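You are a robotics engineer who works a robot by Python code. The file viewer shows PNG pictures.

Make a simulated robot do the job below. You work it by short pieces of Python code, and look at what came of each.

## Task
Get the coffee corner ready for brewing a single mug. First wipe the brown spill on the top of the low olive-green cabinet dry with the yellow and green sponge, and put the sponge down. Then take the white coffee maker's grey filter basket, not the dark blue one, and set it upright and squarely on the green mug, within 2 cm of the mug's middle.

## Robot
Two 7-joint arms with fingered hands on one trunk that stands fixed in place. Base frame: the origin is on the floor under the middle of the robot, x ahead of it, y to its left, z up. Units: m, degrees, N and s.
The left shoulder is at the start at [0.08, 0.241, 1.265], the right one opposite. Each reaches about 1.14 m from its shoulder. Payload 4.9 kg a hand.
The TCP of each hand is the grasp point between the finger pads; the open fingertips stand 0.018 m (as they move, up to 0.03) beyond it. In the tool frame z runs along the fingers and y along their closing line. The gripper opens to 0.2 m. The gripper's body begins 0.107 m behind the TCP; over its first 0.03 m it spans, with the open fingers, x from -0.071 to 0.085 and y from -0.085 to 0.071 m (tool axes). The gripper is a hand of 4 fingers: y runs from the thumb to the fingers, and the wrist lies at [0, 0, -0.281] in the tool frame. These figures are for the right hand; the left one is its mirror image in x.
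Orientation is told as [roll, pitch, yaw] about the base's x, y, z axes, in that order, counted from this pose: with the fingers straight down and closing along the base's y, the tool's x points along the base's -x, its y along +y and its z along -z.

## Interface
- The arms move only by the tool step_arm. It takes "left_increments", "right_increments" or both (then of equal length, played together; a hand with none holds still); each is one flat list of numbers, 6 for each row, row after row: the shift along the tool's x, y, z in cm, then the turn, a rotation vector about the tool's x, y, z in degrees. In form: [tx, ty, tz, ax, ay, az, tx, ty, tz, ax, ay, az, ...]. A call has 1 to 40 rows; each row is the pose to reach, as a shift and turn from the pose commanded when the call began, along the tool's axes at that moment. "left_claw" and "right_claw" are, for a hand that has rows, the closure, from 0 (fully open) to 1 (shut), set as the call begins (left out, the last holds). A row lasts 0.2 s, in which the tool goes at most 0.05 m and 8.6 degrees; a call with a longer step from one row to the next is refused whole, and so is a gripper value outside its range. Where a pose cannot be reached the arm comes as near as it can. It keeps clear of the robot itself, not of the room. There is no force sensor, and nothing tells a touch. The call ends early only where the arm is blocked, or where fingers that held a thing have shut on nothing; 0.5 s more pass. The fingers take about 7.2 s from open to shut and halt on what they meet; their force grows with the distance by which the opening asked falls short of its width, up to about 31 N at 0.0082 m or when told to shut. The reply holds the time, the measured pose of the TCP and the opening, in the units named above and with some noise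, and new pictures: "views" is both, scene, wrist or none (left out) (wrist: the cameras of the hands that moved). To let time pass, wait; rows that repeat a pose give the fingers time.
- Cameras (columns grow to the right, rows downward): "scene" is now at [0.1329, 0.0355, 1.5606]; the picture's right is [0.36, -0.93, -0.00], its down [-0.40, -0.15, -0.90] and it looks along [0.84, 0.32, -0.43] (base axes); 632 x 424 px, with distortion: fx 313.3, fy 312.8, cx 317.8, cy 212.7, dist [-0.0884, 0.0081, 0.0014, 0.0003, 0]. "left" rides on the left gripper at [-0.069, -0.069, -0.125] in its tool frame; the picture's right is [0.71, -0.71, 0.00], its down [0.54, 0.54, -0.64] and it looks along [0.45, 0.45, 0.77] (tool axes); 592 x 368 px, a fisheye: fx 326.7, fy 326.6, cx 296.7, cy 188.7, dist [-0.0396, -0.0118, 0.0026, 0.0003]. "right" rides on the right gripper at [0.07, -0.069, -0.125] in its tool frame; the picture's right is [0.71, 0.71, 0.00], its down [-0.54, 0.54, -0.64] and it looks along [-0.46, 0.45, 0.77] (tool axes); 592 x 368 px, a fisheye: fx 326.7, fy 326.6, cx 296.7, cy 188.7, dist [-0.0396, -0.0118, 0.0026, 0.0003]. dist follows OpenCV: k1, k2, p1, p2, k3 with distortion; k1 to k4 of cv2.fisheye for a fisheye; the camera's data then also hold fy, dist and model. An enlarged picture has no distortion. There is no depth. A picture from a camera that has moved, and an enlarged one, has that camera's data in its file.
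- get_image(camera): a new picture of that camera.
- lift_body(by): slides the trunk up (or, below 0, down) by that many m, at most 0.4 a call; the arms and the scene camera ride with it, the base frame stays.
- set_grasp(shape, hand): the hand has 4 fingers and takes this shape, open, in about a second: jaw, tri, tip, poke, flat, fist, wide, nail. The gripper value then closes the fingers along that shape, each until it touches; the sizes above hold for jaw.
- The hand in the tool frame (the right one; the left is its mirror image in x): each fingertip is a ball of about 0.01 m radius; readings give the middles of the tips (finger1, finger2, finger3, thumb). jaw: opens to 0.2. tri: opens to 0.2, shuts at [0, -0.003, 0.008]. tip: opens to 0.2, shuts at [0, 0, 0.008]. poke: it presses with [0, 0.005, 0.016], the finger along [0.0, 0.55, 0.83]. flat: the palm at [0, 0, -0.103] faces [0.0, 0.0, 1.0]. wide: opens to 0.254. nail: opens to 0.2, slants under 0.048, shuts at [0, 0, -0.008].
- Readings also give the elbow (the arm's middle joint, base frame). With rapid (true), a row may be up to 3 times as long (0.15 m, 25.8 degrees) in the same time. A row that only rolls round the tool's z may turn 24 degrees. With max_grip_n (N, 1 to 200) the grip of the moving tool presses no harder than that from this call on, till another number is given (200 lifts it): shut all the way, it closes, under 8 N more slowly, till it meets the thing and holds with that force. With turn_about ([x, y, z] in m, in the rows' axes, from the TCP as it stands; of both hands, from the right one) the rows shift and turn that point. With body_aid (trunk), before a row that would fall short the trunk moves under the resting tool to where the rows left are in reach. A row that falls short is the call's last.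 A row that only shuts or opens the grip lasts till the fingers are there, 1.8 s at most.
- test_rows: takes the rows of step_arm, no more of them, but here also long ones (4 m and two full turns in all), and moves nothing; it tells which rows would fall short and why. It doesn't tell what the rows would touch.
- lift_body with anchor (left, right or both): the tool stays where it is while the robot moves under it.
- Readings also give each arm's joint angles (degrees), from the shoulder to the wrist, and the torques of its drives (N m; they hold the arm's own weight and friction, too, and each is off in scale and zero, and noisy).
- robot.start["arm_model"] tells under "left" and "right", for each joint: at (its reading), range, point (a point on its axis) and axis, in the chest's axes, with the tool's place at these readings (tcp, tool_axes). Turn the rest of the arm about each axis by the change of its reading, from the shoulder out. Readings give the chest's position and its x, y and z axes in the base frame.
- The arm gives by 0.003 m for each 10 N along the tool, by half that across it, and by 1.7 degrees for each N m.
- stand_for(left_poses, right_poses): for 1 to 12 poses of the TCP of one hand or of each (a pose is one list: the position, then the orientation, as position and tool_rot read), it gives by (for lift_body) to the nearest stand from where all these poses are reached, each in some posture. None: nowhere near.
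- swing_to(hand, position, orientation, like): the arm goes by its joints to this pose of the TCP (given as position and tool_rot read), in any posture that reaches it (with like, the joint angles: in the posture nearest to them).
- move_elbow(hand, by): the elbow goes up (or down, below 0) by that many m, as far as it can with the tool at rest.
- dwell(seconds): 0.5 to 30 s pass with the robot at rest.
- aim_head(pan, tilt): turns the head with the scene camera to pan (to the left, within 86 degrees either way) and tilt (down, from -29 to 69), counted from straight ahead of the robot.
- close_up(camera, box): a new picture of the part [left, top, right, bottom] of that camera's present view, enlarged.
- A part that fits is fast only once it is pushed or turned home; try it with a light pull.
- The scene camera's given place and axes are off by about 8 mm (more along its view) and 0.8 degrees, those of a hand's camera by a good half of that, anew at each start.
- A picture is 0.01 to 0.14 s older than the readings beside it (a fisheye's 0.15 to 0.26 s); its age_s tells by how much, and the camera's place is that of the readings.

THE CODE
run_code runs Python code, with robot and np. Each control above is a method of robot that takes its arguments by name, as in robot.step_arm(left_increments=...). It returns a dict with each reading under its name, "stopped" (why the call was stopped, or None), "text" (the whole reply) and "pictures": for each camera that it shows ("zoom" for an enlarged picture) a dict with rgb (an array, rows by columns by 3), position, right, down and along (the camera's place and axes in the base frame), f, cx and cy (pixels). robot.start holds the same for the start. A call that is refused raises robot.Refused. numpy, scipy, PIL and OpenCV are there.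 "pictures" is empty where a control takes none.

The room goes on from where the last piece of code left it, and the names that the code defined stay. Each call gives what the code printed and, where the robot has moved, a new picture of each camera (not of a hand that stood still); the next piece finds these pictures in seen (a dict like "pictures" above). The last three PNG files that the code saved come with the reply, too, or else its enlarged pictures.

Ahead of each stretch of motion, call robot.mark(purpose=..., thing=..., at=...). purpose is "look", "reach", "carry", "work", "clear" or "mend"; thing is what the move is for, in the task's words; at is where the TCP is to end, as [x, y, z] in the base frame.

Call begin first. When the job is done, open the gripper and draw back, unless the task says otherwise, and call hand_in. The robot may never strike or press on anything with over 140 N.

Request:
begin()

```text
The code runs in /workdir/runs/start0.
time_s: 0.0
left_position: [0.6999, 0.417, 1.425]
left_tool_rot: [0.0, 0.1, 0.0]
left_grip_width: 0.1997
left_shape: jaw
left_fingertips: [[-0.1104, 0.0004, 0.0085], [0.0004, 0.1106, 0.008], [0.1097, 0.0005, 0.0082], [-0.0002, -0.1104, 0.008]]
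left_joint angles: [-20.7, 122.9, 75.8, 63.7, -115.7, -115.1, 37.0]
left_joint torques: [0.04, 27.93, -10.87, -2.42, 0.16, -0.03, -0.07]
left_elbow: [0.4377, 0.1502, 1.5166]
right_position: [0.6503, -0.1918, 1.3643]
right_tool_rot: [0.0, 0.1, 0.1]
right_grip_width: 0.1998
right_shape: jaw
right_fingertips: [[0.1091, -0.0003, 0.0079], [-0.0004, 0.1085, 0.0086], [-0.1089, 0.0006, 0.0085], [-0.0001, -0.1105, 0.0083]]
right_joint angles: [40.7, 113.1, -63.9, 86.7, 113.8, -115.1, -33.3]
right_joint torques: [-1.51, 27.64, 15.88, -5.54, -0.28, -0.13, 0.01]
right_elbow: [0.4122, -0.4745, 1.4559]
trunk travel left (down, up): [-0.283, 0.557]
chest position: [0.0061, -0.0009, 1.2655]
chest axes: [[1.0, 0.0, -0.0052], [0.0, 1.0, 0.0005], [0.0052, -0.0005, 1.0]]
head pan, tilt: [21.0, 25.3]
at 0 s; pictures: scene, right, left
```

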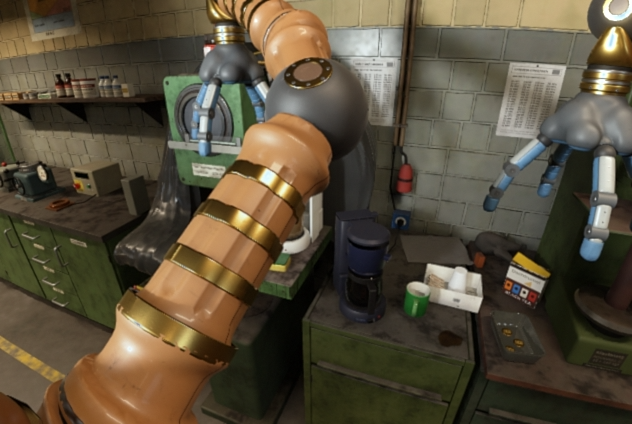

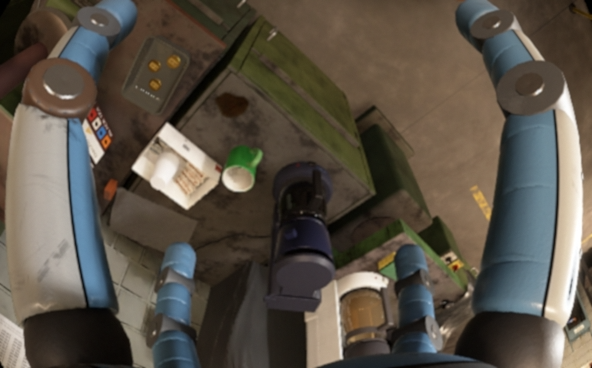

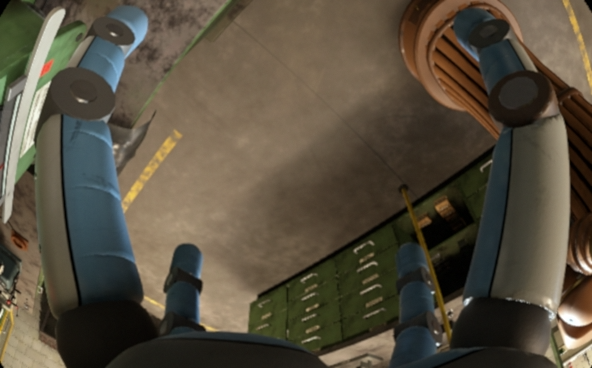

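```python
import json
s=robot.start
print(s.keys())
for k,v in s['pictures'].items():
    print(k,{a:(b if a!='rgb' else b.shape) for a,b in v.items()})
print(s['arm_model'])
from PIL import Image
def save(p,name):
    Image.fromarray(np.asarray(p['rgb']).astype(np.uint8)).save(name)
r=robot.close_up(camera='scene',box=[230,170,430,330]); save(r['pictures']['zoom'],'a.png'); print(r['text'])
r=robot.close_up(camera='right',box=[280,210,480,368]); save(r['pictures']['zoom'],'b.png')
r=robot.close_up(camera='scene',box=[370,240,520,370]); save(r['pictures']['zoom'],'c.png')
print({a:(b if a!='rgb' else b.shape) for a,b in r['pictures']['zoom'].items()})
```

```text
dict_keys(['stopped', 'text', 'time_s', 'left_position', 'left_tool_rot', 'left_grip_width', 'left_shape', 'left_fingertips', 'left_joint angles', 'left_joint torques', 'left_elbow', 'right_position', 'right_tool_rot', 'right_grip_width', 'right_shape', 'right_fingertips', 'right_joint angles', 'right_joint torques', 'right_elbow', 'trunk travel left (down, up)', 'chest position', 'chest axes', 'head pan, tilt', 'pictures', 'arm_model'])
scene {'position': array([0.1329, 0.0355, 1.5606]), 'right': array([ 0.3576, -0.9339, -0.0023]), 'down': array([-0.4039, -0.1524, -0.902 ]), 'along': array([ 0.842 ,  0.3235, -0.4317]), 'f': 313.3, 'cx': 317.8, 'cy': 212.7, 'fy': 312.8, 'dist': array([-0.0884,  0.0081,  0.0014,  0.0003,  0.    ]), 'model': 'radial', 'age_s': 0.026, 'rgb': (424, 632, 3)}
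right {'position': array([ 0.5819, -0.2604,  1.4889]), 'right': array([-7.076e-01,  7.066e-01,  7.000e-04]), 'down': array([0.5422, 0.5424, 0.6417]), 'along': array([ 0.453 ,  0.4545, -0.7669]), 'f': 326.7, 'cx': 296.7, 'cy': 188.7, 'fy': 326.6, 'dist': array([-0.0396, -0.0118,  0.0026,  0.0003]), 'model': 'fisheye', 'age_s': 0.2, 'rgb': (368, 592, 3)}
left {'position': array([0.7679, 0.3473, 1.5484]), 'right': array([-0.7078, -0.7064,  0.0011]), 'down': array([-0.5402,  0.5423,  0.6436]), 'along': array([-0.4552,  0.4549, -0.7654]), 'f': 326.7, 'cx': 296.7, 'cy': 188.7, 'fy': 326.6, 'dist': array([-0.0396, -0.0118,  0.0026,  0.0003]), 'model': 'fisheye', 'age_s': 0.235, 'rgb': (368, 592, 3)}
{'left': {'at': [-20.73, 122.89, 75.77, 63.69, -115.69, -115.08, 37.02], 'range': [[-107.0, 107.0], [-66.0, 124.0], [-147.0, 147.0], [2.0, 147.0], [-164.0, 164.0], [-115.0, 115.0], [-172.0, 172.0]], 'point': [[0.0729, 0.2417, 0.1107], [0.0735, 0.2416, 0.0004], [0.1785, 0.2018, 0.0738], [0.4324, 0.1483, 0.2537], [0.529, 0.2154, 0.3268], [0.681, 0.4185, 0.447], [0.6816, 0.4184, 0.377]], 'axis': [[-0.0052, 0.0005, 1.0], [-0.3539, -0.9353, -0.0013], [-0.7825, 0.2969, -0.5473], [-0.5835, -0.0432, 0.8109], [-0.5415, -0.7236, -0.4281], [0.7984, -0.6021, 0.0079], [-0.0092, 0.001, 1.0]], 'slides': [False, False, False, False, False, False, False], 'tcp': [0.6836, 0.4182, 0.1663], 'tool_axes': [[-1.0, 0.0001, -0.0092], [0.0001, 1.0, -0.001], [0.0092, -0.001, -1.0]]}, 'right': {'at': [40.67, 113.08, -63.91, 86.65, 113.76, -115.15, -33.25], 'range': [[-107.0, 107.0], [-66.0, 124.0], [-147.0, 147.0], [2.0, 147.0], [-164.0, 164.0], [-115.0, 115.0], [-172.0, 172.0]], 'point': [[0.0729, -0.2402, 0.111], [0.0735, -0.2403, 0.0007], [0.1668, -0.3207, 0.0538], [0.4033, -0.4755, 0.1945], [0.496, -0.4021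, 0.2666], [0.6342, -0.1895, 0.387], [0.6349, -0.1896, 0.317]], 'axis': [[0.0052, -0.0005, -1.0], [-0.6518, -0.7584, -0.003], [0.6957, -0.5994, 0.3959], [-0.5579, -0.1036, 0.8234], [0.4924, 0.7574, 0.4289], [0.8362, -0.5483, 0.0083], [0.0093, -0.0009, -1.0]], 'slides': [False, False, False, False, False, False, False], 'tcp': [0.6368, -0.1898, 0.1063], 'tool_axes': [[-1.0, 0.0, -0.0093], [0.0, 1.0, -0.0009], [0.0093, -0.0009, -1.0]]}}
2.58 times; it has an f, cx and cy of its own
{'position': array([0.1329, 0.0355, 1.5606]), 'right': array([ 0.3576, -0.9339, -0.0023]), 'down': array([-0.4039, -0.1524, -0.902 ]), 'along': array([ 0.842 ,  0.3235, -0.4317]), 'f': 943.9, 'cx': -86.8, 'cy': -82.8, 'age_s': 0.026, 'rgb': (421, 632, 3)}
at 0 s; pictures: a.png, b.png, c.png
```

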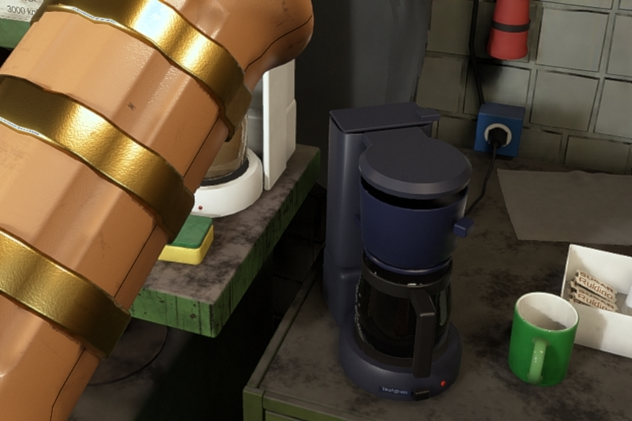

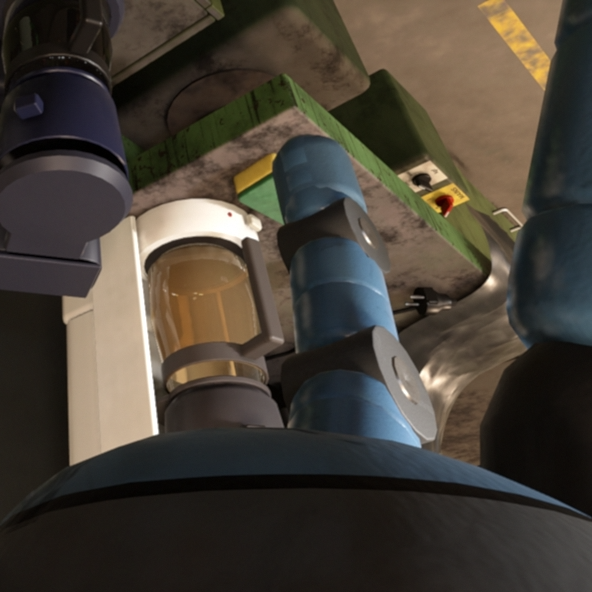

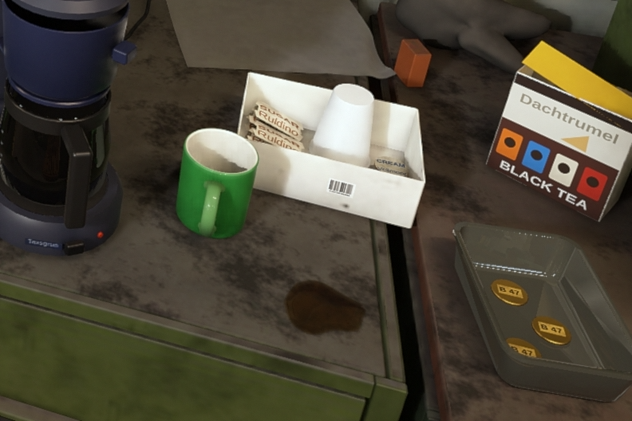

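```python
import cv2
from scipy.spatial.transform import Rotation as Rot
np.set_printoptions(precision=4,suppress=True,linewidth=160)
def ray(p,u,v):
    m=p.get('model')
    K=np.array([[p['f'],0,p['cx']],[0,p.get('fy',p['f']),p['cy']],[0,0,1.]])
    pt=np.array([[[u,v]]],float)
    if m=='fisheye': x,y=cv2.fisheye.undistortPoints(pt,K,np.array(p['dist'],float))[0,0]
    elif m=='radial': x,y=cv2.undistortPointsIter(pt,K,np.array(p['dist'],float),None,None,(3,100,1e-9))[0,0]
    else: x,y=(u-p['cx'])/p['f'],(v-p['cy'])/p['f']
    d=np.array(p['right'])*x+np.array(p['down'])*y+np.array(p['along'])
    return np.array(p['position'],float),d/np.linalg.norm(d)
def proj(p,P):
    P=np.atleast_2d(np.array(P,float))-p['position']
    C=np.stack([P@p['right'],P@p['down'],P@p['along']],1)
    m=p.get('model')
    K=np.array([[p['f'],0,p['cx']],[0,p.get('fy',p['f']),p['cy']],[0,0,1.]])
    if m=='fisheye': return cv2.fisheye.projectPoints(C[None],np.zeros(3),np.zeros(3),K,np.array(p['dist'],float))[0][0]
    if m=='radial': return cv2.projectPoints(C,np.zeros(3),np.zeros(3),K,np.array(p['dist'],float))[0][:,0]
    return np.stack([C[:,0]/C[:,2]*p['f']+p['cx'],C[:,1]/C[:,2]*p['f']+p['cy']],1)
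def tri(*rs):
    A=np.zeros((3,3));b=np.zeros(3)
    for o,d in rs:
        M=np.eye(3)-np.outer(d,d);A+=M;b+=M@o
    P=np.linalg.solve(A,b)
    return P,[round(float(np.linalg.norm(np.cross(P-o,d))),4) for o,d in rs]
def onz(r,z):
    o,d=r;return o+d*(z-o[2])/d[2]
def zoom(cam,box,name=None):
    p=robot.close_up(camera=cam,box=box)['pictures']['zoom']
    if name: save(p,name)
    return p
zs1=zoom('scene',[390,270,480,360],'a.png')
zr1=zoom('right',[190,60,330,200],'b.png')
zs2=zoom('scene',[240,200,360,320],'c.png')
```

```text
at 0 s; pictures: a.png, b.png, c.png
```

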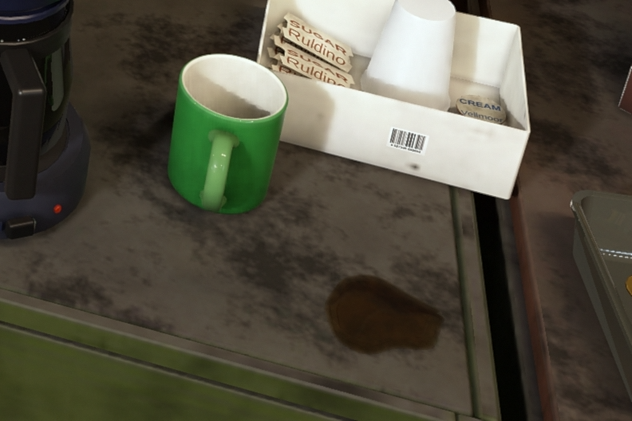

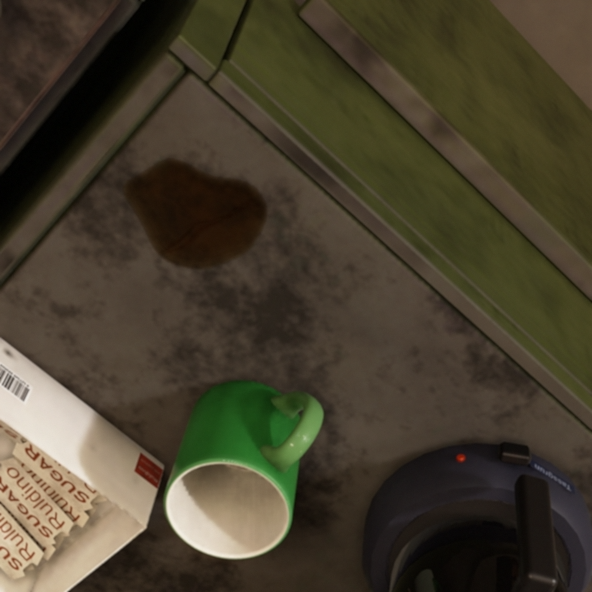

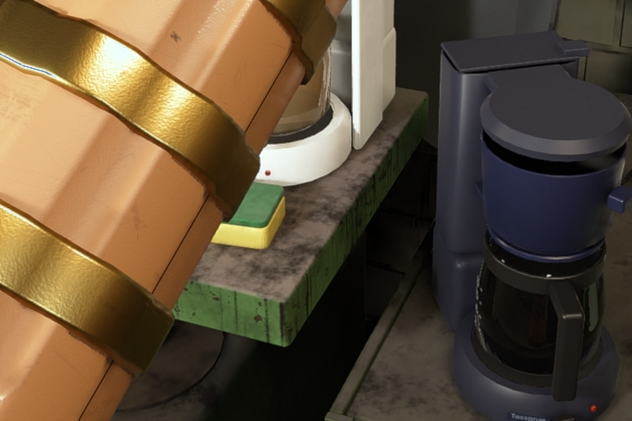

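```python
print('mug rim',tri(ray(zs1,234,88),ray(zr1,228,509)))
print('spill',tri(ray(zs1,383,315),ray(zr1,197,213)))
print('led blue',tri(ray(zs1,58,209),ray(zr1,461,458)))
print('cab corner',tri(ray(zs1,473,417),ray(zr1,191,71)))
zr2=zoom('right',[280,210,480,368])
print('table corner',tri(ray(zs2,283,303),ray(zr2,298,109)))
print('table corner low',tri(ray(zs2,285,346),ray(zr2,285,74)))
print('led white',tri(ray(zs2,268,173),ray(zr2,231,214)))
print('sponge far corner top',tri(ray(zs2,283,187),ray(zr2,238,195)))
```

```text
mug rim (array([1.059 , 0.0062, 0.8404]), [0.0124, 0.0124])
spill (array([ 0.9452, -0.1205,  0.7591]), [0.0151, 0.0151])
led blue (array([0.9525, 0.1202, 0.7728]), [0.0112, 0.0112])
cab corner (array([ 0.8766, -0.1765,  0.7598]), [0.0154, 0.0154])
table corner (array([0.8208, 0.3905, 0.9316]), [0.0048, 0.0048])
table corner low (array([0.8219, 0.3904, 0.8788]), [0.0071, 0.0071])
led white (array([0.9845, 0.4852, 0.9481]), [0.0061, 0.0061])
sponge far corner top (array([0.9511, 0.4507, 0.9564]), [0.0085, 0.0085])
at 0 s; pictures: 008_zoom.png
```

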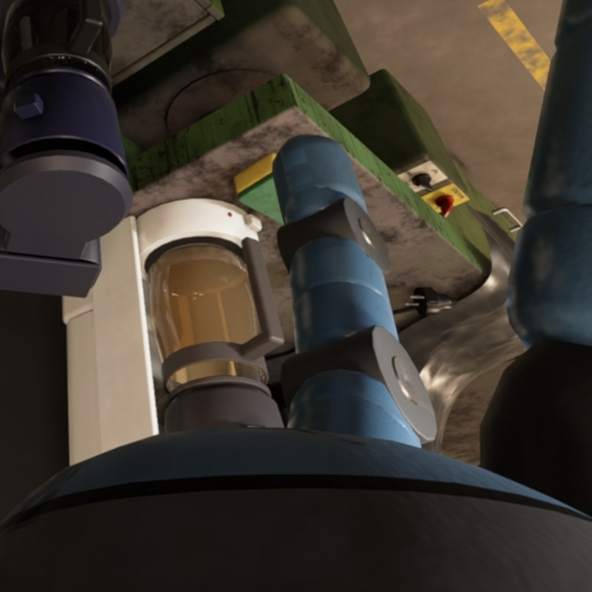

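```python
def tiles(cam,box,w):
    # store enlarged tiles covering box
    out=[]
    W,H=(632,424) if cam=='scene' else (592,368)
    h=w*2//3 if cam=='scene' else w
    nx=int(np.ceil((box[2]-box[0])/(w*0.9)));ny=int(np.ceil((box[3]-box[1])/(h*0.9)))
    for x in np.linspace(box[0],max(box[0],box[2]-w),nx):
        for y in np.linspace(box[1],max(box[1],box[3]-h),ny):
            out.append(zoom(cam,[int(x),int(y),min(W,int(x)+w),min(H,int(y)+h)]))
    return out
import time
t0=time.time()
T={}
T['s0']=tiles('scene',[150,40,632,424],110)
T['r0']=tiles('right',[60,0,540,368],110)
T['l0']=tiles('left',[60,0,540,368],150)
print({k:len(v) for k,v in T.items()},time.time()-t0)
zb1=zoom('scene',[320,205,410,285],'a.png')
zb2=zoom('right',[250,190,360,320],'b.png')
zh=zoom('scene',[470,90,632,280],'c.png')
```

```text
{'s0': 30, 'r0': 20, 'l0': 12} 63.915069341659546
at 0 s; pictures: a.png, b.png, c.png
```

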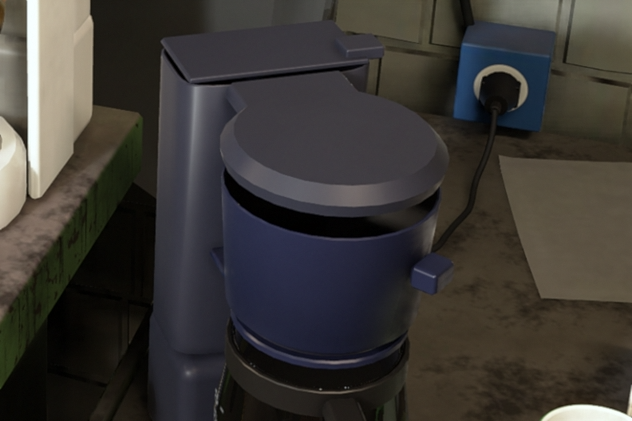

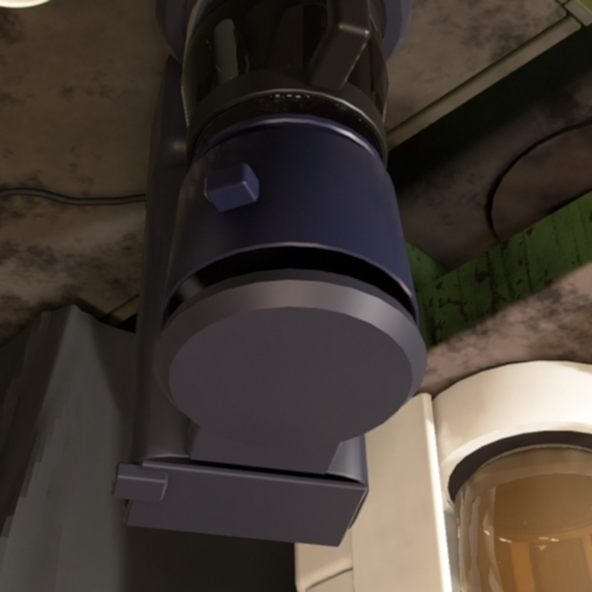

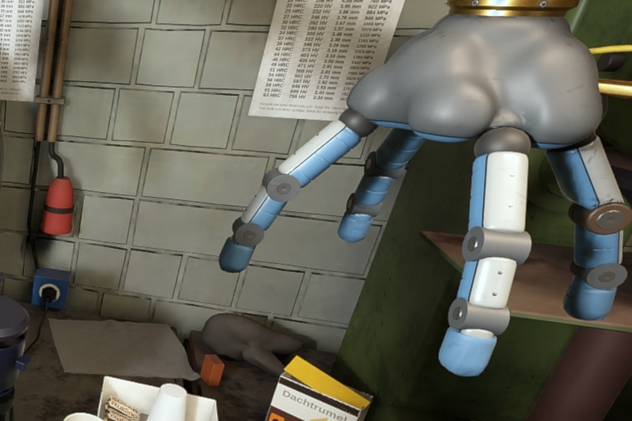

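```python
from scipy.optimize import least_squares
R0=np.diag([-1.,1,-1])
def Rrpy(rpy): return Rot.from_euler('xyz',rpy,degrees=True).as_matrix()@R0
def rpyR(R): return Rot.from_matrix(R@R0.T).as_euler('xyz',degrees=True)
AM=s['arm_model']
def fk(hand,q,st):
    m=AM[hand];R=np.eye(3);t=np.zeros(3);pts=[]
    for i in range(7):
        a=np.array(m['axis'][i]);a/=np.linalg.norm(a);p=np.array(m['point'][i])
        pts.append(R@p+t)
        Ri=Rot.from_rotvec(a*np.radians(q[i]-m['at'][i])).as_matrix()
        t=R@(p-Ri@p)+t;R=R@Ri
    P=R@np.array(m['tcp'])+t;Rt=R@np.array(m['tool_axes']).T
    C=np.array(st['chest axes']).T;c=np.array(st['chest position'])
    return C@P+c,C@Rt,np.array(pts)@C.T+c
print(fk('left',s['left_joint angles'],s))
def ik(hand,P,R,st,q0,w=0.002):
    rg=np.array(AM[hand]['range']);q0=np.clip(np.array(q0,float),rg[:,0]+.01,rg[:,1]-.01)
    def f(q):
        p,r,_=fk(hand,q,st)
        return np.r_[(p-P)*100,Rot.from_matrix(r@R.T).as_rotvec()*30,(q-q0)*w]
    o=least_squares(f,q0,bounds=(rg[:,0],rg[:,1]))
    return o.x,np.linalg.norm(o.fun[:3])/100,np.degrees(np.linalg.norm(o.fun[3:6])/30)
for tilt in (15,20,25,30,35,40):
    print(tilt,robot.stand_for(left_poses=[[0.91,0.48,0.95,0,-tilt,0],[0.945,-0.15,0.78,0,-tilt,-22]])['text'])
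```

```text
(array([0.6904, 0.4174, 1.4283]), array([[-1.    , -0.    ,  0.0037],
       [-0.    ,  1.    , -0.0013],
       [-0.0037, -0.0013, -1.    ]]), array([[0.0796, 0.2407, 1.3759],
       [0.0796, 0.2407, 1.2656],
       [0.185 , 0.2009, 1.3385],
       [0.4398, 0.1475, 1.5171],
       [0.5368, 0.2146, 1.5897],
       [0.6893, 0.4178, 1.7091],
       [0.6896, 0.4177, 1.6391]]))
15 by: None
20 by: None
25 by: None
30 by: -0.2
35 by: -0.1
40 by: -0.1
at 0 s; pictures: scene
```

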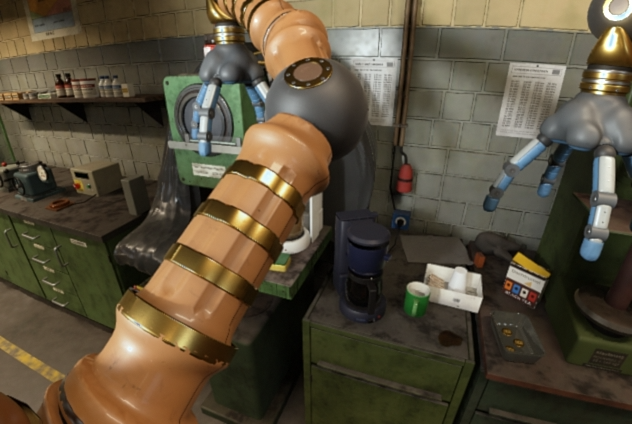

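```python
zl=zoom('left',[0,0,200,260],'a.png')
zp=zoom('scene',[100,60,330,290],'b.png')
for uv in [(268,226),(283,187),(221,223),(250,181)]:
    print(onz(ray(zs2,*uv),0.96))
for uv in [(283,303),(428,93),(170,282)]:
    print(onz(ray(zs2,*uv),0.93))
```

```text
[0.8929 0.441  0.96  ]
[0.959  0.4568 0.96  ]
[0.8814 0.4852 0.96  ]
[0.9571 0.493  0.96  ]
[0.8286 0.3959 0.93  ]
[1.2541 0.4016 0.93  ]
[0.8186 0.5066 0.93  ]
at 0 s; pictures: a.png, b.png
```

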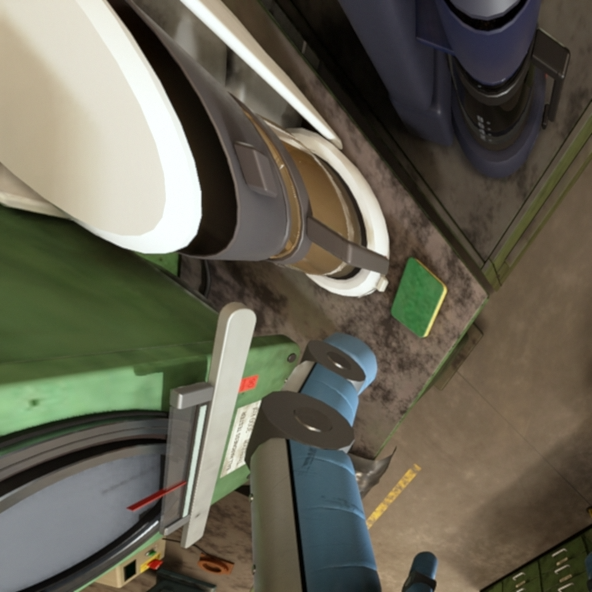

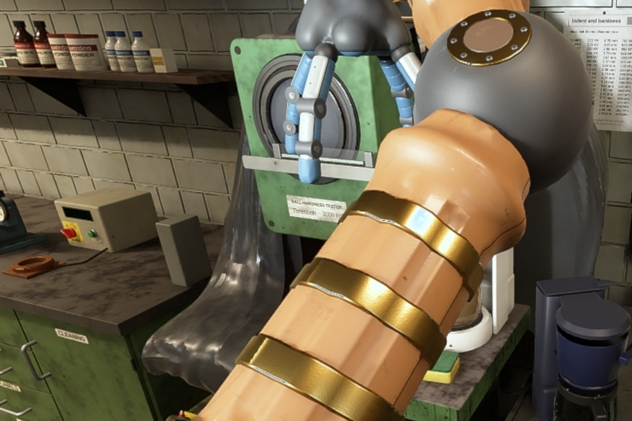

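```python
zl1=zoom('left',[60,0,140,30],'a.png')
zl2=zoom('left',[0,0,30,160],'b.png')
for uv in [(412,256),(446,288),(424,338),(388,311)]:
    print(onz(ray(zl,*uv),0.96))
print('table corner',tri(ray(zs2,283,303),ray(zr2,298,109),ray(zl,488,295)),onz(ray(zl,488,295),0.93))
print('bar end',tri(ray(zl,187,546),ray(zp,243,162)))
print({a:(b if a!='rgb' else b.shape) for a,b in zl.items()})
print({a:(b if a!='rgb' else b.shape) for a,b in zl1.items()})
```

```text
[0.9342 0.4145 0.96  ]
[0.8697 0.4067 0.96  ]
[0.8579 0.4992 0.96  ]
[0.929  0.5111 0.96  ]
table corner (array([0.8085, 0.3701, 0.9493]), [0.0141, 0.0049, 0.0101]) [0.8116 0.3606 0.93  ]
bar end (array([0.9137, 0.8724, 1.3204]), [0.0056, 0.0056])
{'position': array([0.7679, 0.3473, 1.5484]), 'right': array([-0.7078, -0.7064,  0.0011]), 'down': array([-0.5402,  0.5423,  0.6436]), 'along': array([-0.4552,  0.4549, -0.7654]), 'f': 237.5, 'cx': 509.2, 'cy': 509.2, 'age_s': 0.235, 'rgb': (592, 592, 3)}
{'position': array([0.7679, 0.3473, 1.5484]), 'right': array([-0.7078, -0.7064,  0.0011]), 'down': array([-0.5402,  0.5423,  0.6436]), 'along': array([-0.4552,  0.4549, -0.7654]), 'f': 1070.3, 'cx': 1222.5, 'cy': 1102.8, 'age_s': 0.235, 'rgb': (592, 592, 3)}
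at 0 s; pictures: a.png, b.png
```

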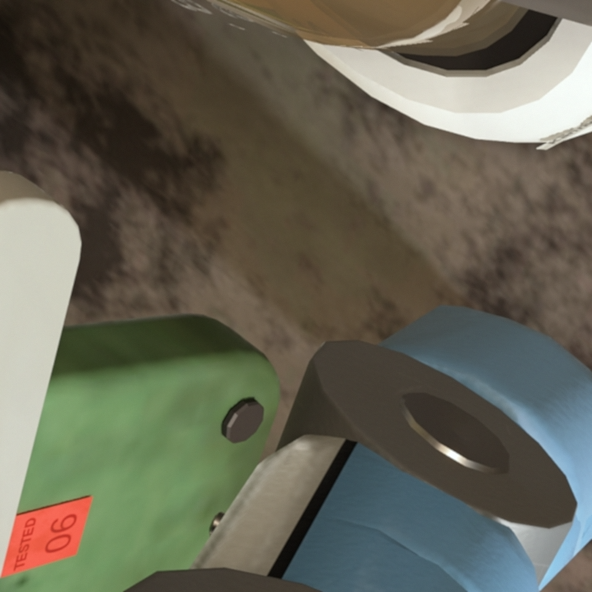

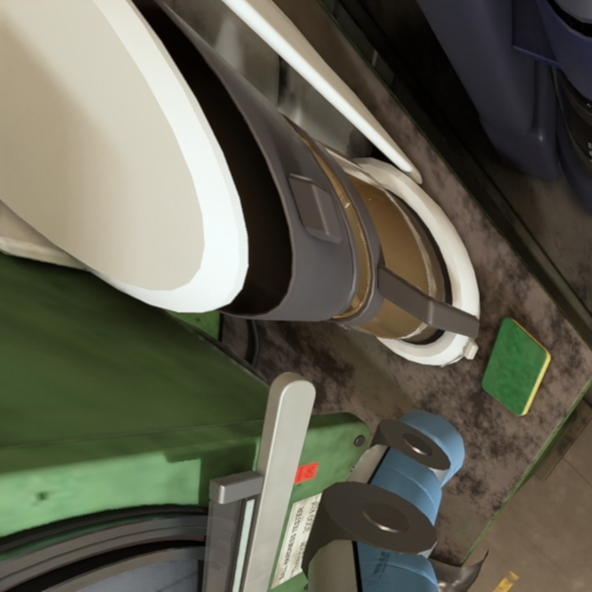

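```python
T['l0']+= [zl,zl2,zl1,zoom('left',[80,0,220,12]),zoom('left',[40,0,330,12]),zoom('left',[0,0,420,12]),zoom('left',[0,0,130,12])]
T['s0']+= [zs1,zs2,zp,zb1]; T['r0']+=[zr1,zr2,zb2]
def sample(tl,P):
    # P: HxWx3 world points -> rgb by best tile
    H,W=P.shape[:2];out=np.zeros((H,W,3),np.uint8);m=np.zeros((H,W),bool)
    for p in sorted(tl,key=lambda p:p['f']):
        D=P-p['position'];z=D@p['along']
        with np.errstate(all='ignore'):
            u=(D@p['right'])/z*p['f']+p['cx'];v=(D@p['down'])/z*p['f']+p['cy']
        h,w=p['rgb'].shape[:2]
        ok=(z>0)&(u>1)&(u<w-2)&(v>1)&(v<h-2)
        if not ok.any(): continue
        im=cv2.remap(np.asarray(p['rgb']).astype(np.uint8),np.where(ok,u,0).astype(np.float32),np.where(ok,v,0).astype(np.float32),cv2.INTER_CUBIC)
        out[ok]=im[ok];m|=ok
    return out
def ortho(tl,z,x0,x1,y0,y1,res=0.001):
    # image: up = +x, left = +y
    X,Y=np.meshgrid(np.arange(x1,x0,-res),np.arange(y1,y0,-res),indexing='ij')
    return sample(tl,np.stack([X,Y,np.full_like(X,z)],-1))
def sv(a,n): Image.fromarray(a).save(n)
sv(np.hstack([ortho(T[k],0.93,0.75,1.2,0.33,0.75) for k in ('s0','r0','l0')]),'a.png')
sv(np.hstack([ortho(T[k],0.76,0.8,1.35,-0.25,0.4,0.0013) for k in ('s0','r0','l0')]),'b.png')
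```

```text
at 0 s; pictures: a.png, b.png
```

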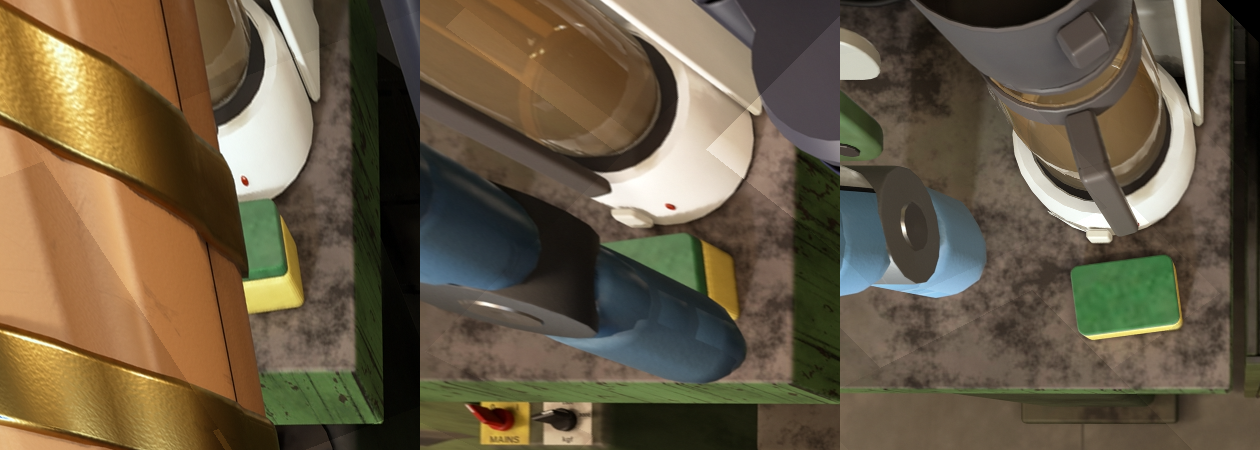

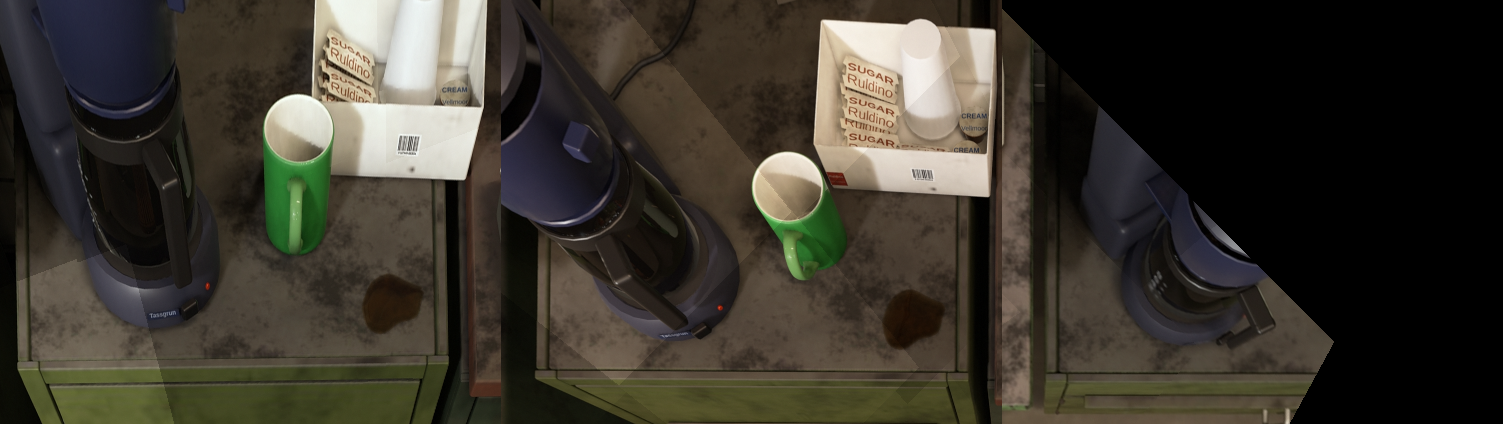

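```python
def camR(p): return np.stack([p['right'],p['down'],p['along']],1)
def look(tl,P,half,n=240,up=(0,0,1)):
    # virtual view centred on P, half-size in m at P's distance; returns image and pixel->world point function
    o=tl[0]['position'];P=np.array(P,float);d=(P-o)/np.linalg.norm(P-o)
    r=np.cross(d,up);r/=np.linalg.norm(r);dn=np.cross(d,r)
    g=(np.arange(n)-n/2)/(n/2)*half
    U,V=np.meshgrid(g,g)
    im=sample(tl,P+U[...,None]*r+V[...,None]*dn)
    return im,(lambda u,v:P+((u-n/2)*r+(v-n/2)*dn)*half/(n/2))
def tips(st,h): return np.array(st[h+'_position'])+np.array(st[h+'_fingertips'])@Rrpy(st[h+'_tool_rot']).T
rows=[];FT={}
for k,h in (('s0','right'),('s0','left'),('r0','right'),('l0','left')):
    row=[]
    for i,P in enumerate(tips(s,h)):
        im,f=look(T[k],P,0.03);im=im.copy();FT[k,h,i]=(P,f)
        cv2.circle(im,(120,120),40,(255,0,0),1);cv2.circle(im,(120,120),1,(255,0,0),1)
        row.append(im)
    rows.append(np.hstack(row))
sv(np.vstack(rows),'a.png')
def prep(im):
    g=np.log(cv2.cvtColor(im,cv2.COLOR_RGB2GRAY).astype(np.float32)+8)
    return cv2.GaussianBlur(g,(0,0),1.2)-cv2.GaussianBlur(g,(0,0),8)
def match(ka,kb,z,ext,w=18,sr=50,step=20,th=0.75,res=0.001):
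    x0,x1,y0,y1=ext;pad=(w+sr)*res
    E=(x0-pad,x1+pad,y0-pad,y1+pad)
    Ia=ortho(T[ka],z,*E,res);A=prep(Ia);B=prep(ortho(T[kb],z,*E,res));out=[]
    for i in range(w+sr,A.shape[0]-w-sr,step):
        for j in range(w+sr,A.shape[1]-w-sr,step):
            t=A[i-w:i+w+1,j-w:j+w+1]
            if t.std()<0.02 or Ia[i-w:i+w+1,j-w:j+w+1].sum(2).min()==0: continue
            gx,gy=np.gradient(t);ev=np.linalg.eigvalsh(np.array([[(gx*gx).sum(),(gx*gy).sum()],[(gx*gy).sum(),(gy*gy).sum()]]))
            if ev[0]/ev[1]<0.3: continue
            c=cv2.matchTemplate(B[i-w-sr:i+w+sr+1,j-w-sr:j+w+sr+1],t,cv2.TM_CCOEFF_NORMED)
            a,b=np.unravel_index(c.argmax(),c.shape)
            if c[a,b]<th or min(a,b)==0 or max(a,b)>=2*sr: continue
            da=0.5*(c[a-1,b]-c[a+1,b])/(c[a-1,b]-2*c[a,b]+c[a+1,b]);db=0.5*(c[a,b-1]-c[a,b+1])/(c[a,b-1]-2*c[a,b]+c[a,b+1])
            Pa=np.array([E[1]-i*res,E[3]-j*res,z]);Pb=Pa-np.array([(a+da-sr)*res,(b+db-sr)*res,0])
            out.append((Pa,Pb,c[a,b]))
    if len(out)>=5:
        a=np.array([o[0][:2] for o in out]);b=np.array([o[1][:2] for o in out])
        M,inl=cv2.estimateAffine2D(a*1000,b*1000,ransacReprojThreshold=1.5*res*1000)
        if M is not None: out=[o for o,k in zip(out,inl[:,0]) if k]
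    return out
MT=[]
for ka,kb,z,pl,ext in [('s0','r0',0.76,'cab',(0.88,1.35,-0.17,0.36)),('s0','l0',0.76,'cab',(0.88,1.1,0.1,0.36)),('r0','l0',0.76,'cab',(0.87,1.1,0.1,0.34)),('s0','r0',0.93,'tab',(0.83,1.2,0.4,0.55)),('s0','l0',0.93,'tab',(0.83,1.2,0.4,0.55)),('r0','l0',0.93,'tab',(0.83,1.2,0.38,0.85))]:
    m=match(ka,kb,z,ext,step=14)
    print(ka,kb,pl,len(m),np.median([o[1]-o[0] for o in m],0) if m else None,np.std([o[1]-o[0] for o in m],0) if m else None)
    MT.append((ka,kb,pl,m))
```

```text
s0 r0 cab 229 [-0.0183 -0.0268  0.    ] [0.0019 0.0036 0.    ]
s0 l0 cab 44 [-0.0178 -0.0348  0.    ] [0.0008 0.001  0.    ]
r0 l0 cab 34 [-0.0048 -0.0122  0.    ] [0.0006 0.0004 0.    ]
s0 r0 tab 23 [-0.0126 -0.0182  0.    ] [0.0004 0.0018 0.    ]
s0 l0 tab 29 [-0.0209 -0.037   0.    ] [0.0006 0.0012 0.    ]
r0 l0 tab 56 [-0.0085 -0.023   0.    ] [0.0007 0.0026 0.    ]
at 0 s; pictures: a.png
```

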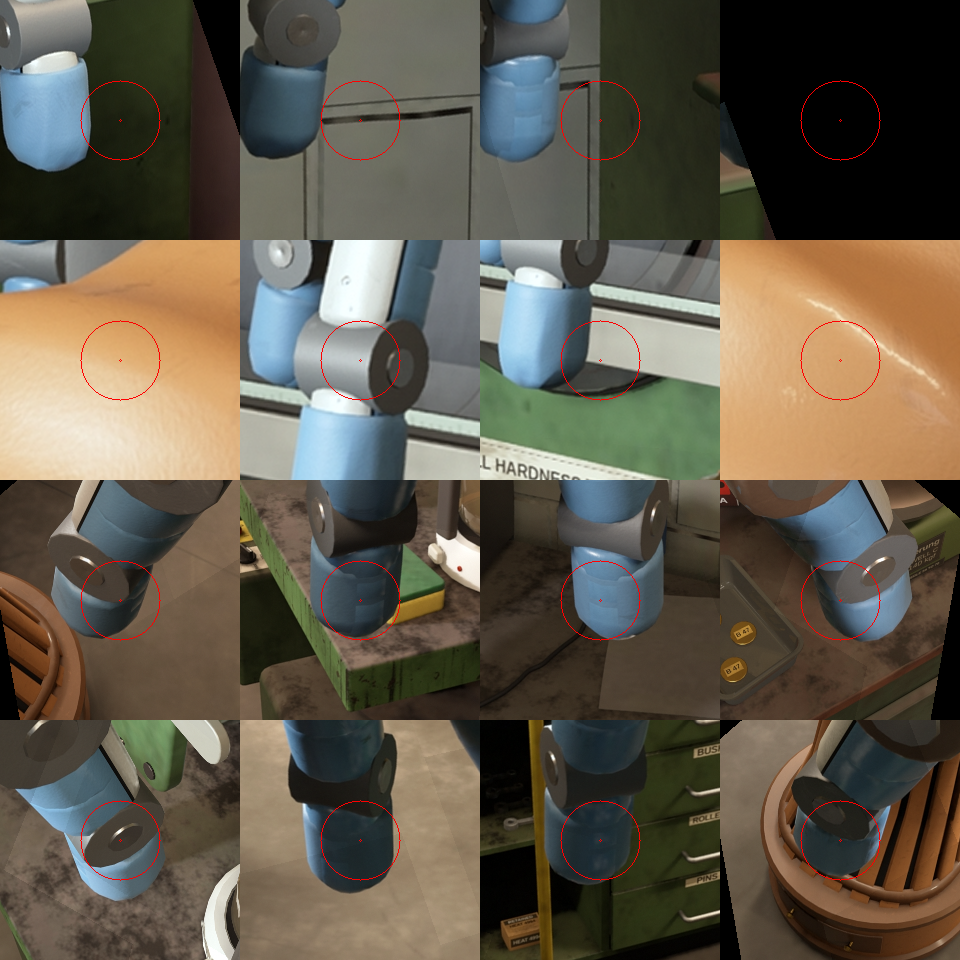

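```python
CAM={'s':0,'r':1,'l':2}
KP=[]  # known points: (view, true P, observed nominal point, sigma)
for key,uv in {('s0','right',0):(46,127),('s0','right',1):(43,117),('s0','right',2):(39,121),('s0','left',1):(48,108),('s0','left',2):(62,106),
 ('r0','right',0):(95,115),('r0','right',1):(115,115),('r0','right',2):(139,116),('r0','right',3):(148,118),
 ('l0','left',0):(120,136),('l0','left',1):(110,130),('l0','left',2):(109,122),('l0','left',3):(116,118)}.items():
    P,f=FT[key];p=T[key[0]][0];d=camR(p).T@(f(*uv)-p['position'])
    KP.append((key[0],P,d/np.linalg.norm(d),0.0012))
# keep nominal poses
NOM={}
def nominal(k):
    if k not in NOM:
        p=T[k][0];u,_,vt=np.linalg.svd(camR(p));NOM[k]=(np.mean([q['position'] for q in T[k]],0),u@vt)
    return NOM[k]
for k in T: nominal(k)
OBS=[]
def addm(ka,kb,pl,m):
    if len(m)<5: return
    pa,pb=T[ka][0],T[kb][0]
    da=np.array([camR(pa).T@(o[0]-pa['position']) for o in m]);db=np.array([camR(pb).T@(o[1]-pb['position']) for o in m])
    OBS.append((ka,kb,pl,da/np.linalg.norm(da,axis=1)[:,None],db/np.linalg.norm(db,axis=1)[:,None]))
for a in MT: addm(*a)
PL={'cab':0.76,'tab':0.93}
ERR=np.zeros((3,6));VE={}
def pose(k,E,V=None):
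    o,R=nominal(k);e=E[CAM[k[0]]].copy()
    if V is not None and k in V: e=e+V[k]
    return o+R@e[:3],R@Rot.from_rotvec(e[3:]).as_matrix()
def BA():
    global ERR,VE
    ks=list(T);pls=list(PL)
    def unpack(x): return x[:18].reshape(3,6),dict(zip(pls,x[18:18+len(pls)]),floor=0.0),dict(zip(ks,x[18+len(pls):].reshape(-1,6)))
    def f(x,pr=False):
        E,Z,V=unpack(x);r=[]
        r.append((E/np.array([[.008,.008,.012,.014,.014,.014],[.005,.005,.007,.008,.008,.008],[.005,.005,.007,.008,.008,.008]])).ravel())
        for k in ks: r.append(V[k]/np.array([.0006]*3+[.0012]*3))
        for k,P,d,sg in KP:
            o,R=pose(k,E,V);r.append(np.cross(P-o,R@d)/sg)
            if pr: print(k,np.linalg.norm(r[-1])*sg)
        for ka,kb,pl,da,db in OBS:
            oa,Ra=pose(ka,E,V);ob,Rb=pose(kb,E,V);A=da@Ra.T;B=db@Rb.T
            if pl is None:
                n=np.cross(A,B);e=(n@(oa-ob))/np.linalg.norm(n,axis=1)
            else: e=((oa+A*((Z[pl]-oa[2])/A[:,2:]))-(ob+B*((Z[pl]-ob[2])/B[:,2:])))[:,:2].ravel()
            if pr: print(ka,kb,pl,len(da),np.sqrt((e**2).mean()))
            r.append(e/(0.002 if pl=='floor' else 0.0007)/max(1,np.sqrt(len(da)/15)))
        return np.concatenate(r)
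    o=least_squares(f,np.r_[ERR.ravel(),[PL[p] for p in pls],np.zeros(6*len(ks))],x_scale=0.01)
    f(o.x,True)
    ERR,Z,VE=unpack(o.x)
    for p in pls: PL[p]=Z[p]
    sd=np.sqrt(np.diag(np.linalg.inv(o.jac.T@o.jac)))
    print(ERR*[1000,1000,1000,57.3,57.3,57.3]);print(sd[:18].reshape(3,6)*[1000,1000,1000,57.3,57.3,57.3]);print(PL,sd[18:18+len(pls)])
    for k in T: applyv(k)
def applyv(k):
    o,R=pose(k,ERR,VE)
    for p in T[k]: p['position']=o;p['right'],p['down'],p['along']=R.T
BA()
```

```text
s0 0.0012434344391457498
s0 0.000982219907714791
s0 0.0009316616210386875
s0 0.001146828670122444
s0 0.00012040054455207295
r0 0.0003289879545896039
r0 0.000643730652150458
r0 0.001103515378252271
r0 0.0010936283836884245
l0 0.0009372153898478208
l0 0.00018729511365579758
l0 0.0010108098925245424
l0 0.0005937586742672283
s0 r0 cab 229 0.00032144744029053395
s0 l0 cab 44 0.00037778792524866174
r0 l0 cab 34 0.00034895137187396577
s0 r0 tab 23 0.0006031938039001893
s0 l0 tab 29 0.0003436979376174092
r0 l0 tab 56 0.0005596063757810193
[[ 5.0999  2.7217 -5.3945 -0.0861  1.0585  0.2393]
 [ 0.4787  0.9232  7.8868 -0.2488  0.0745 -0.2949]
 [-2.4161  1.5484 -1.989   0.0045 -0.0373 -0.0114]]
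[[1.6045 1.0928 1.046  0.1039 0.1278 0.0909]
 [0.9458 0.9042 0.9897 0.1084 0.1017 0.1078]
 [0.9995 0.8478 1.0147 0.1075 0.1605 0.1227]]
{'cab': np.float64(0.7780358339713186), 'tab': np.float64(0.948228253431971)} [0.0013 0.0009]
at 0 s; pictures: none, as the robot has not moved
```

```python
def orthog(k,z,x0,x1,y0,y1,res=0.0005,g=0.02,gain=1.0):
    im=np.clip(ortho(T[k],z,x0,x1,y0,y1,res)*gain,0,255).astype(np.uint8).copy();ov=im.copy()
    for x in np.arange(np.ceil(x0/g)*g,x1,g):
        i=int(round((x1-x)/res));cv2.line(ov,(0,i),(im.shape[1],i),(0,255,255),1)
    for y in np.arange(np.ceil(y0/g)*g,y1,g):
        j=int(round((y1-y)/res));cv2.line(ov,(j,0),(j,im.shape[0]),(0,255,255),1)
    im=cv2.addWeighted(im,0.8,ov,0.2,0)
    for x in np.arange(np.ceil(x0/g)*g,x1,g): cv2.putText(im,'%.2f'%x,(0,int(round((x1-x)/res))+4),0,0.35,(255,255,0),1)
    for y in np.arange(np.ceil(y0/g)*g,y1,g): cv2.putText(im,'%.2f'%y,(int(round((y1-y)/res))-14,10),0,0.33,(255,255,0),1)
    return im
sv(np.hstack([orthog('l0',0.978,0.78,1.12,0.35,0.65),orthog('r0',0.948,0.78,1.12,0.35,0.65)]),'a.png')
sv(orthog('r0',0.778,0.82,1.2,-0.22,0.36,gain=1.5),'b.png')
ims=[];F={}
for k in ('l0','r0','s0'):
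    im,F[k]=look(T[k],[0.97,0.48,1.11],0.21,600);ims.append(im)
sv(np.hstack(ims),'c.png')
```

```text
at 0 s; pictures: a.png, b.png, c.png
```

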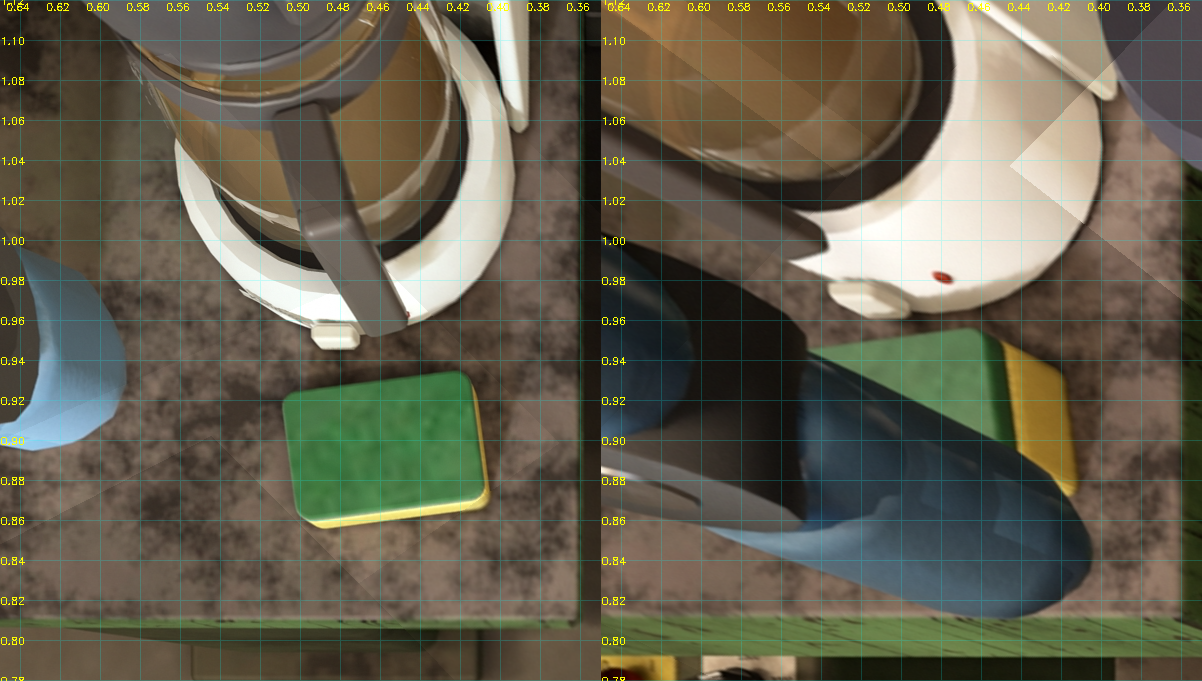

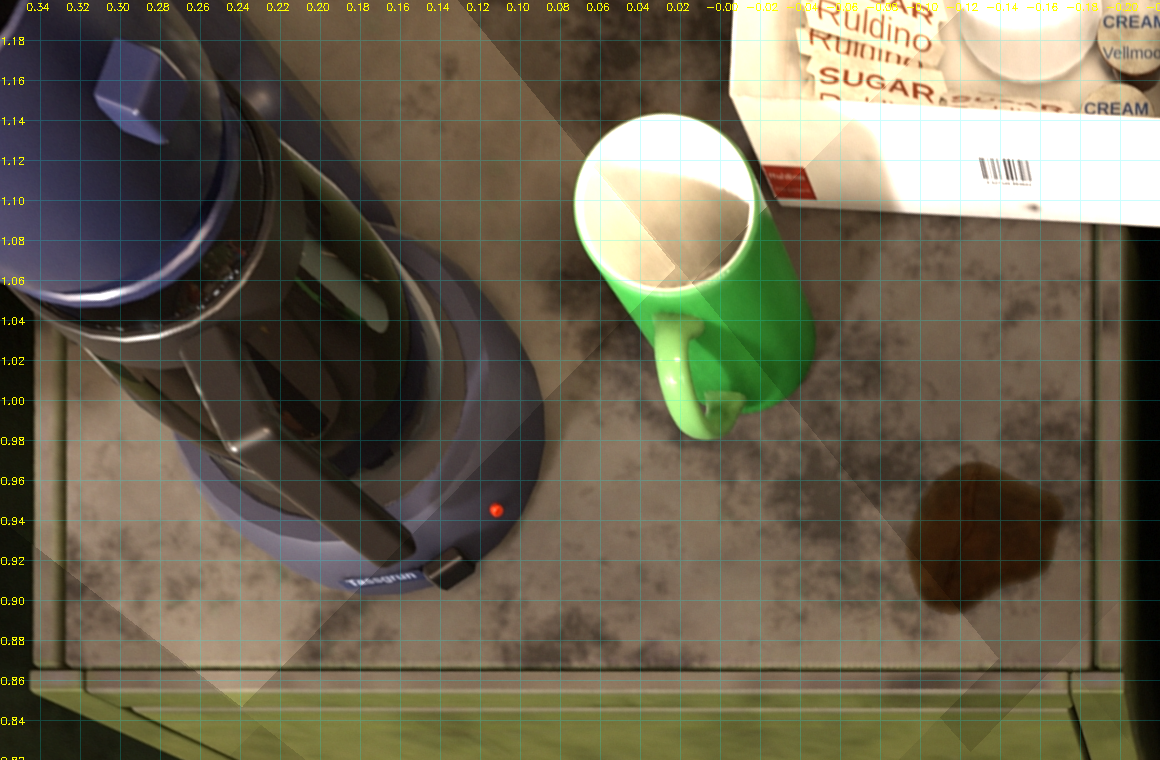

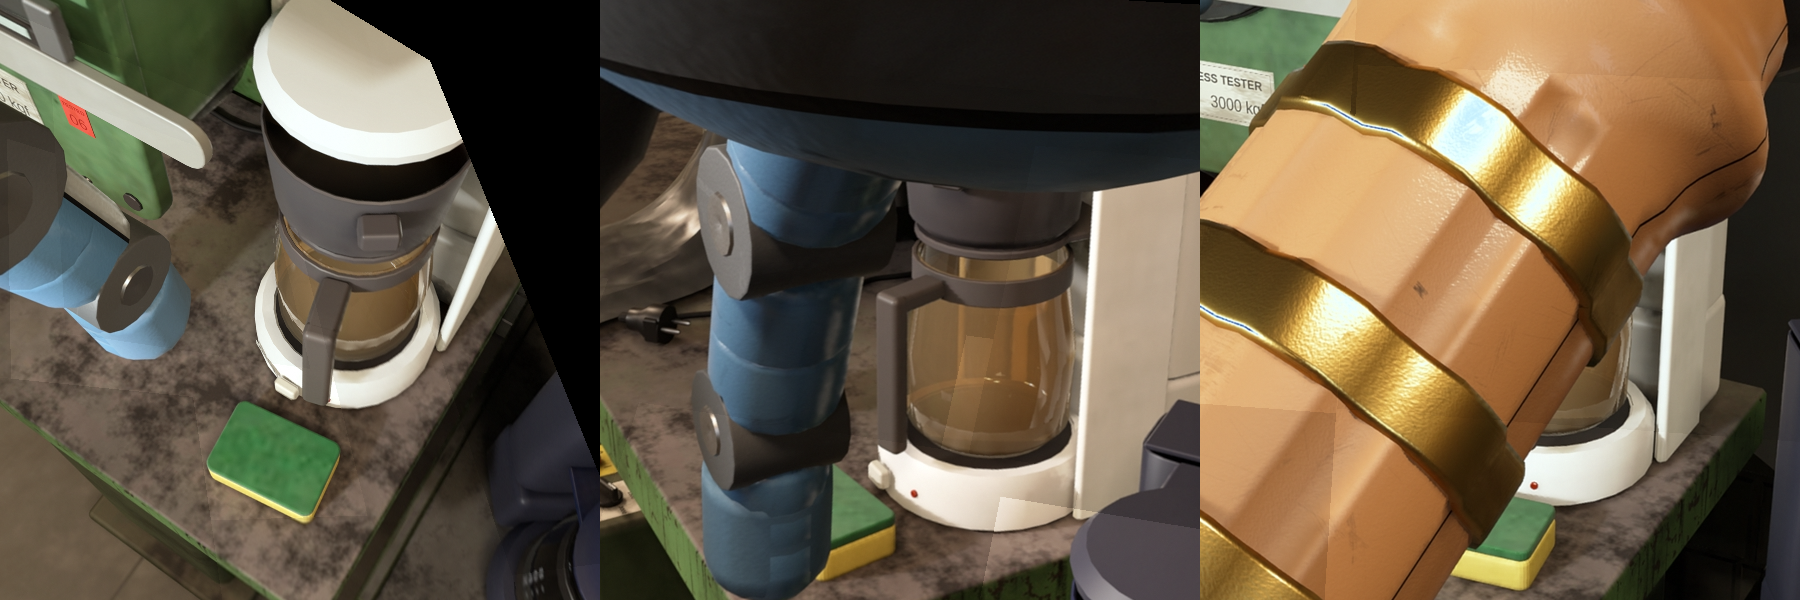

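```python
def rr(k,u,v,FF=None):
    o=T[k][0]['position'];d=(FF or F)[k](u,v)-o;return o,d/np.linalg.norm(d)
print('handle bottom right',tri(rr('l0',328,403),rr('r0',293,453)))
print('handle top right',tri(rr('l0',333,346),rr('r0',291,303)))
print('handle root',tri(rr('l0',349,283),rr('r0',341,280)))
print('sponge far right',tri(rr('l0',338,446),rr('r0',293,514),rr('s0',353,505)))
print('switch',tri(rr('l0',286,388),rr('r0',277,472)))
print('tab bottom',tri(rr('l0',400,247),rr('r0',362,188)))
print('bar end',onz(rr('l0',205,150),1.325),'plate corner',onz(rr('l0',160,212),1.22))
print('bar far end',tri(ray(zl,187,546),ray(zp,243,162)))
print('mug rim',tri(ray(zs1,234,88),ray(zr1,228,509)))
print('blue tab',tri(ray(zb1,437,276),ray(zb2,246,182)))
print('blue lid',tri(ray(zb1,335,137),ray(zb2,291,375)))
print('blue tank corner',tri(ray(zb1,161,40),ray(zb2,340,546)))
```

```text
handle bottom right (array([0.9457, 0.4397, 1.0149]), [0.0021, 0.0021])
handle top right (array([0.9427, 0.4379, 1.1308]), [0.0013, 0.0013])
handle root (array([0.9882, 0.4531, 1.1322]), [0.0007, 0.0007])
sponge far right (array([0.9324, 0.4181, 0.9808]), [0.0003, 0.0002, 0.0003])
switch (array([0.9533, 0.4839, 0.9724]), [0.0004, 0.0004])
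tab bottom (array([0.9846, 0.4221, 1.2085]), [0.0002, 0.0002])
bar end [0.9091 0.4861 1.325 ] plate corner [0.9241 0.5441 1.22  ]
bar far end (array([0.909 , 0.8389, 1.329 ]), [0.0036, 0.0036])
mug rim (array([ 1.0274, -0.0116,  0.8733]), [0.0001, 0.0001])
blue tab (array([0.9418, 0.0952, 1.0324]), [0.0, 0.0])
blue lid (array([0.9812, 0.1665, 1.089 ]), [0.0006, 0.0006])
blue tank corner (array([1.0735, 0.303 , 1.0901]), [0.0005, 0.0005])
at 0 s; pictures: none, as the robot has not moved
```

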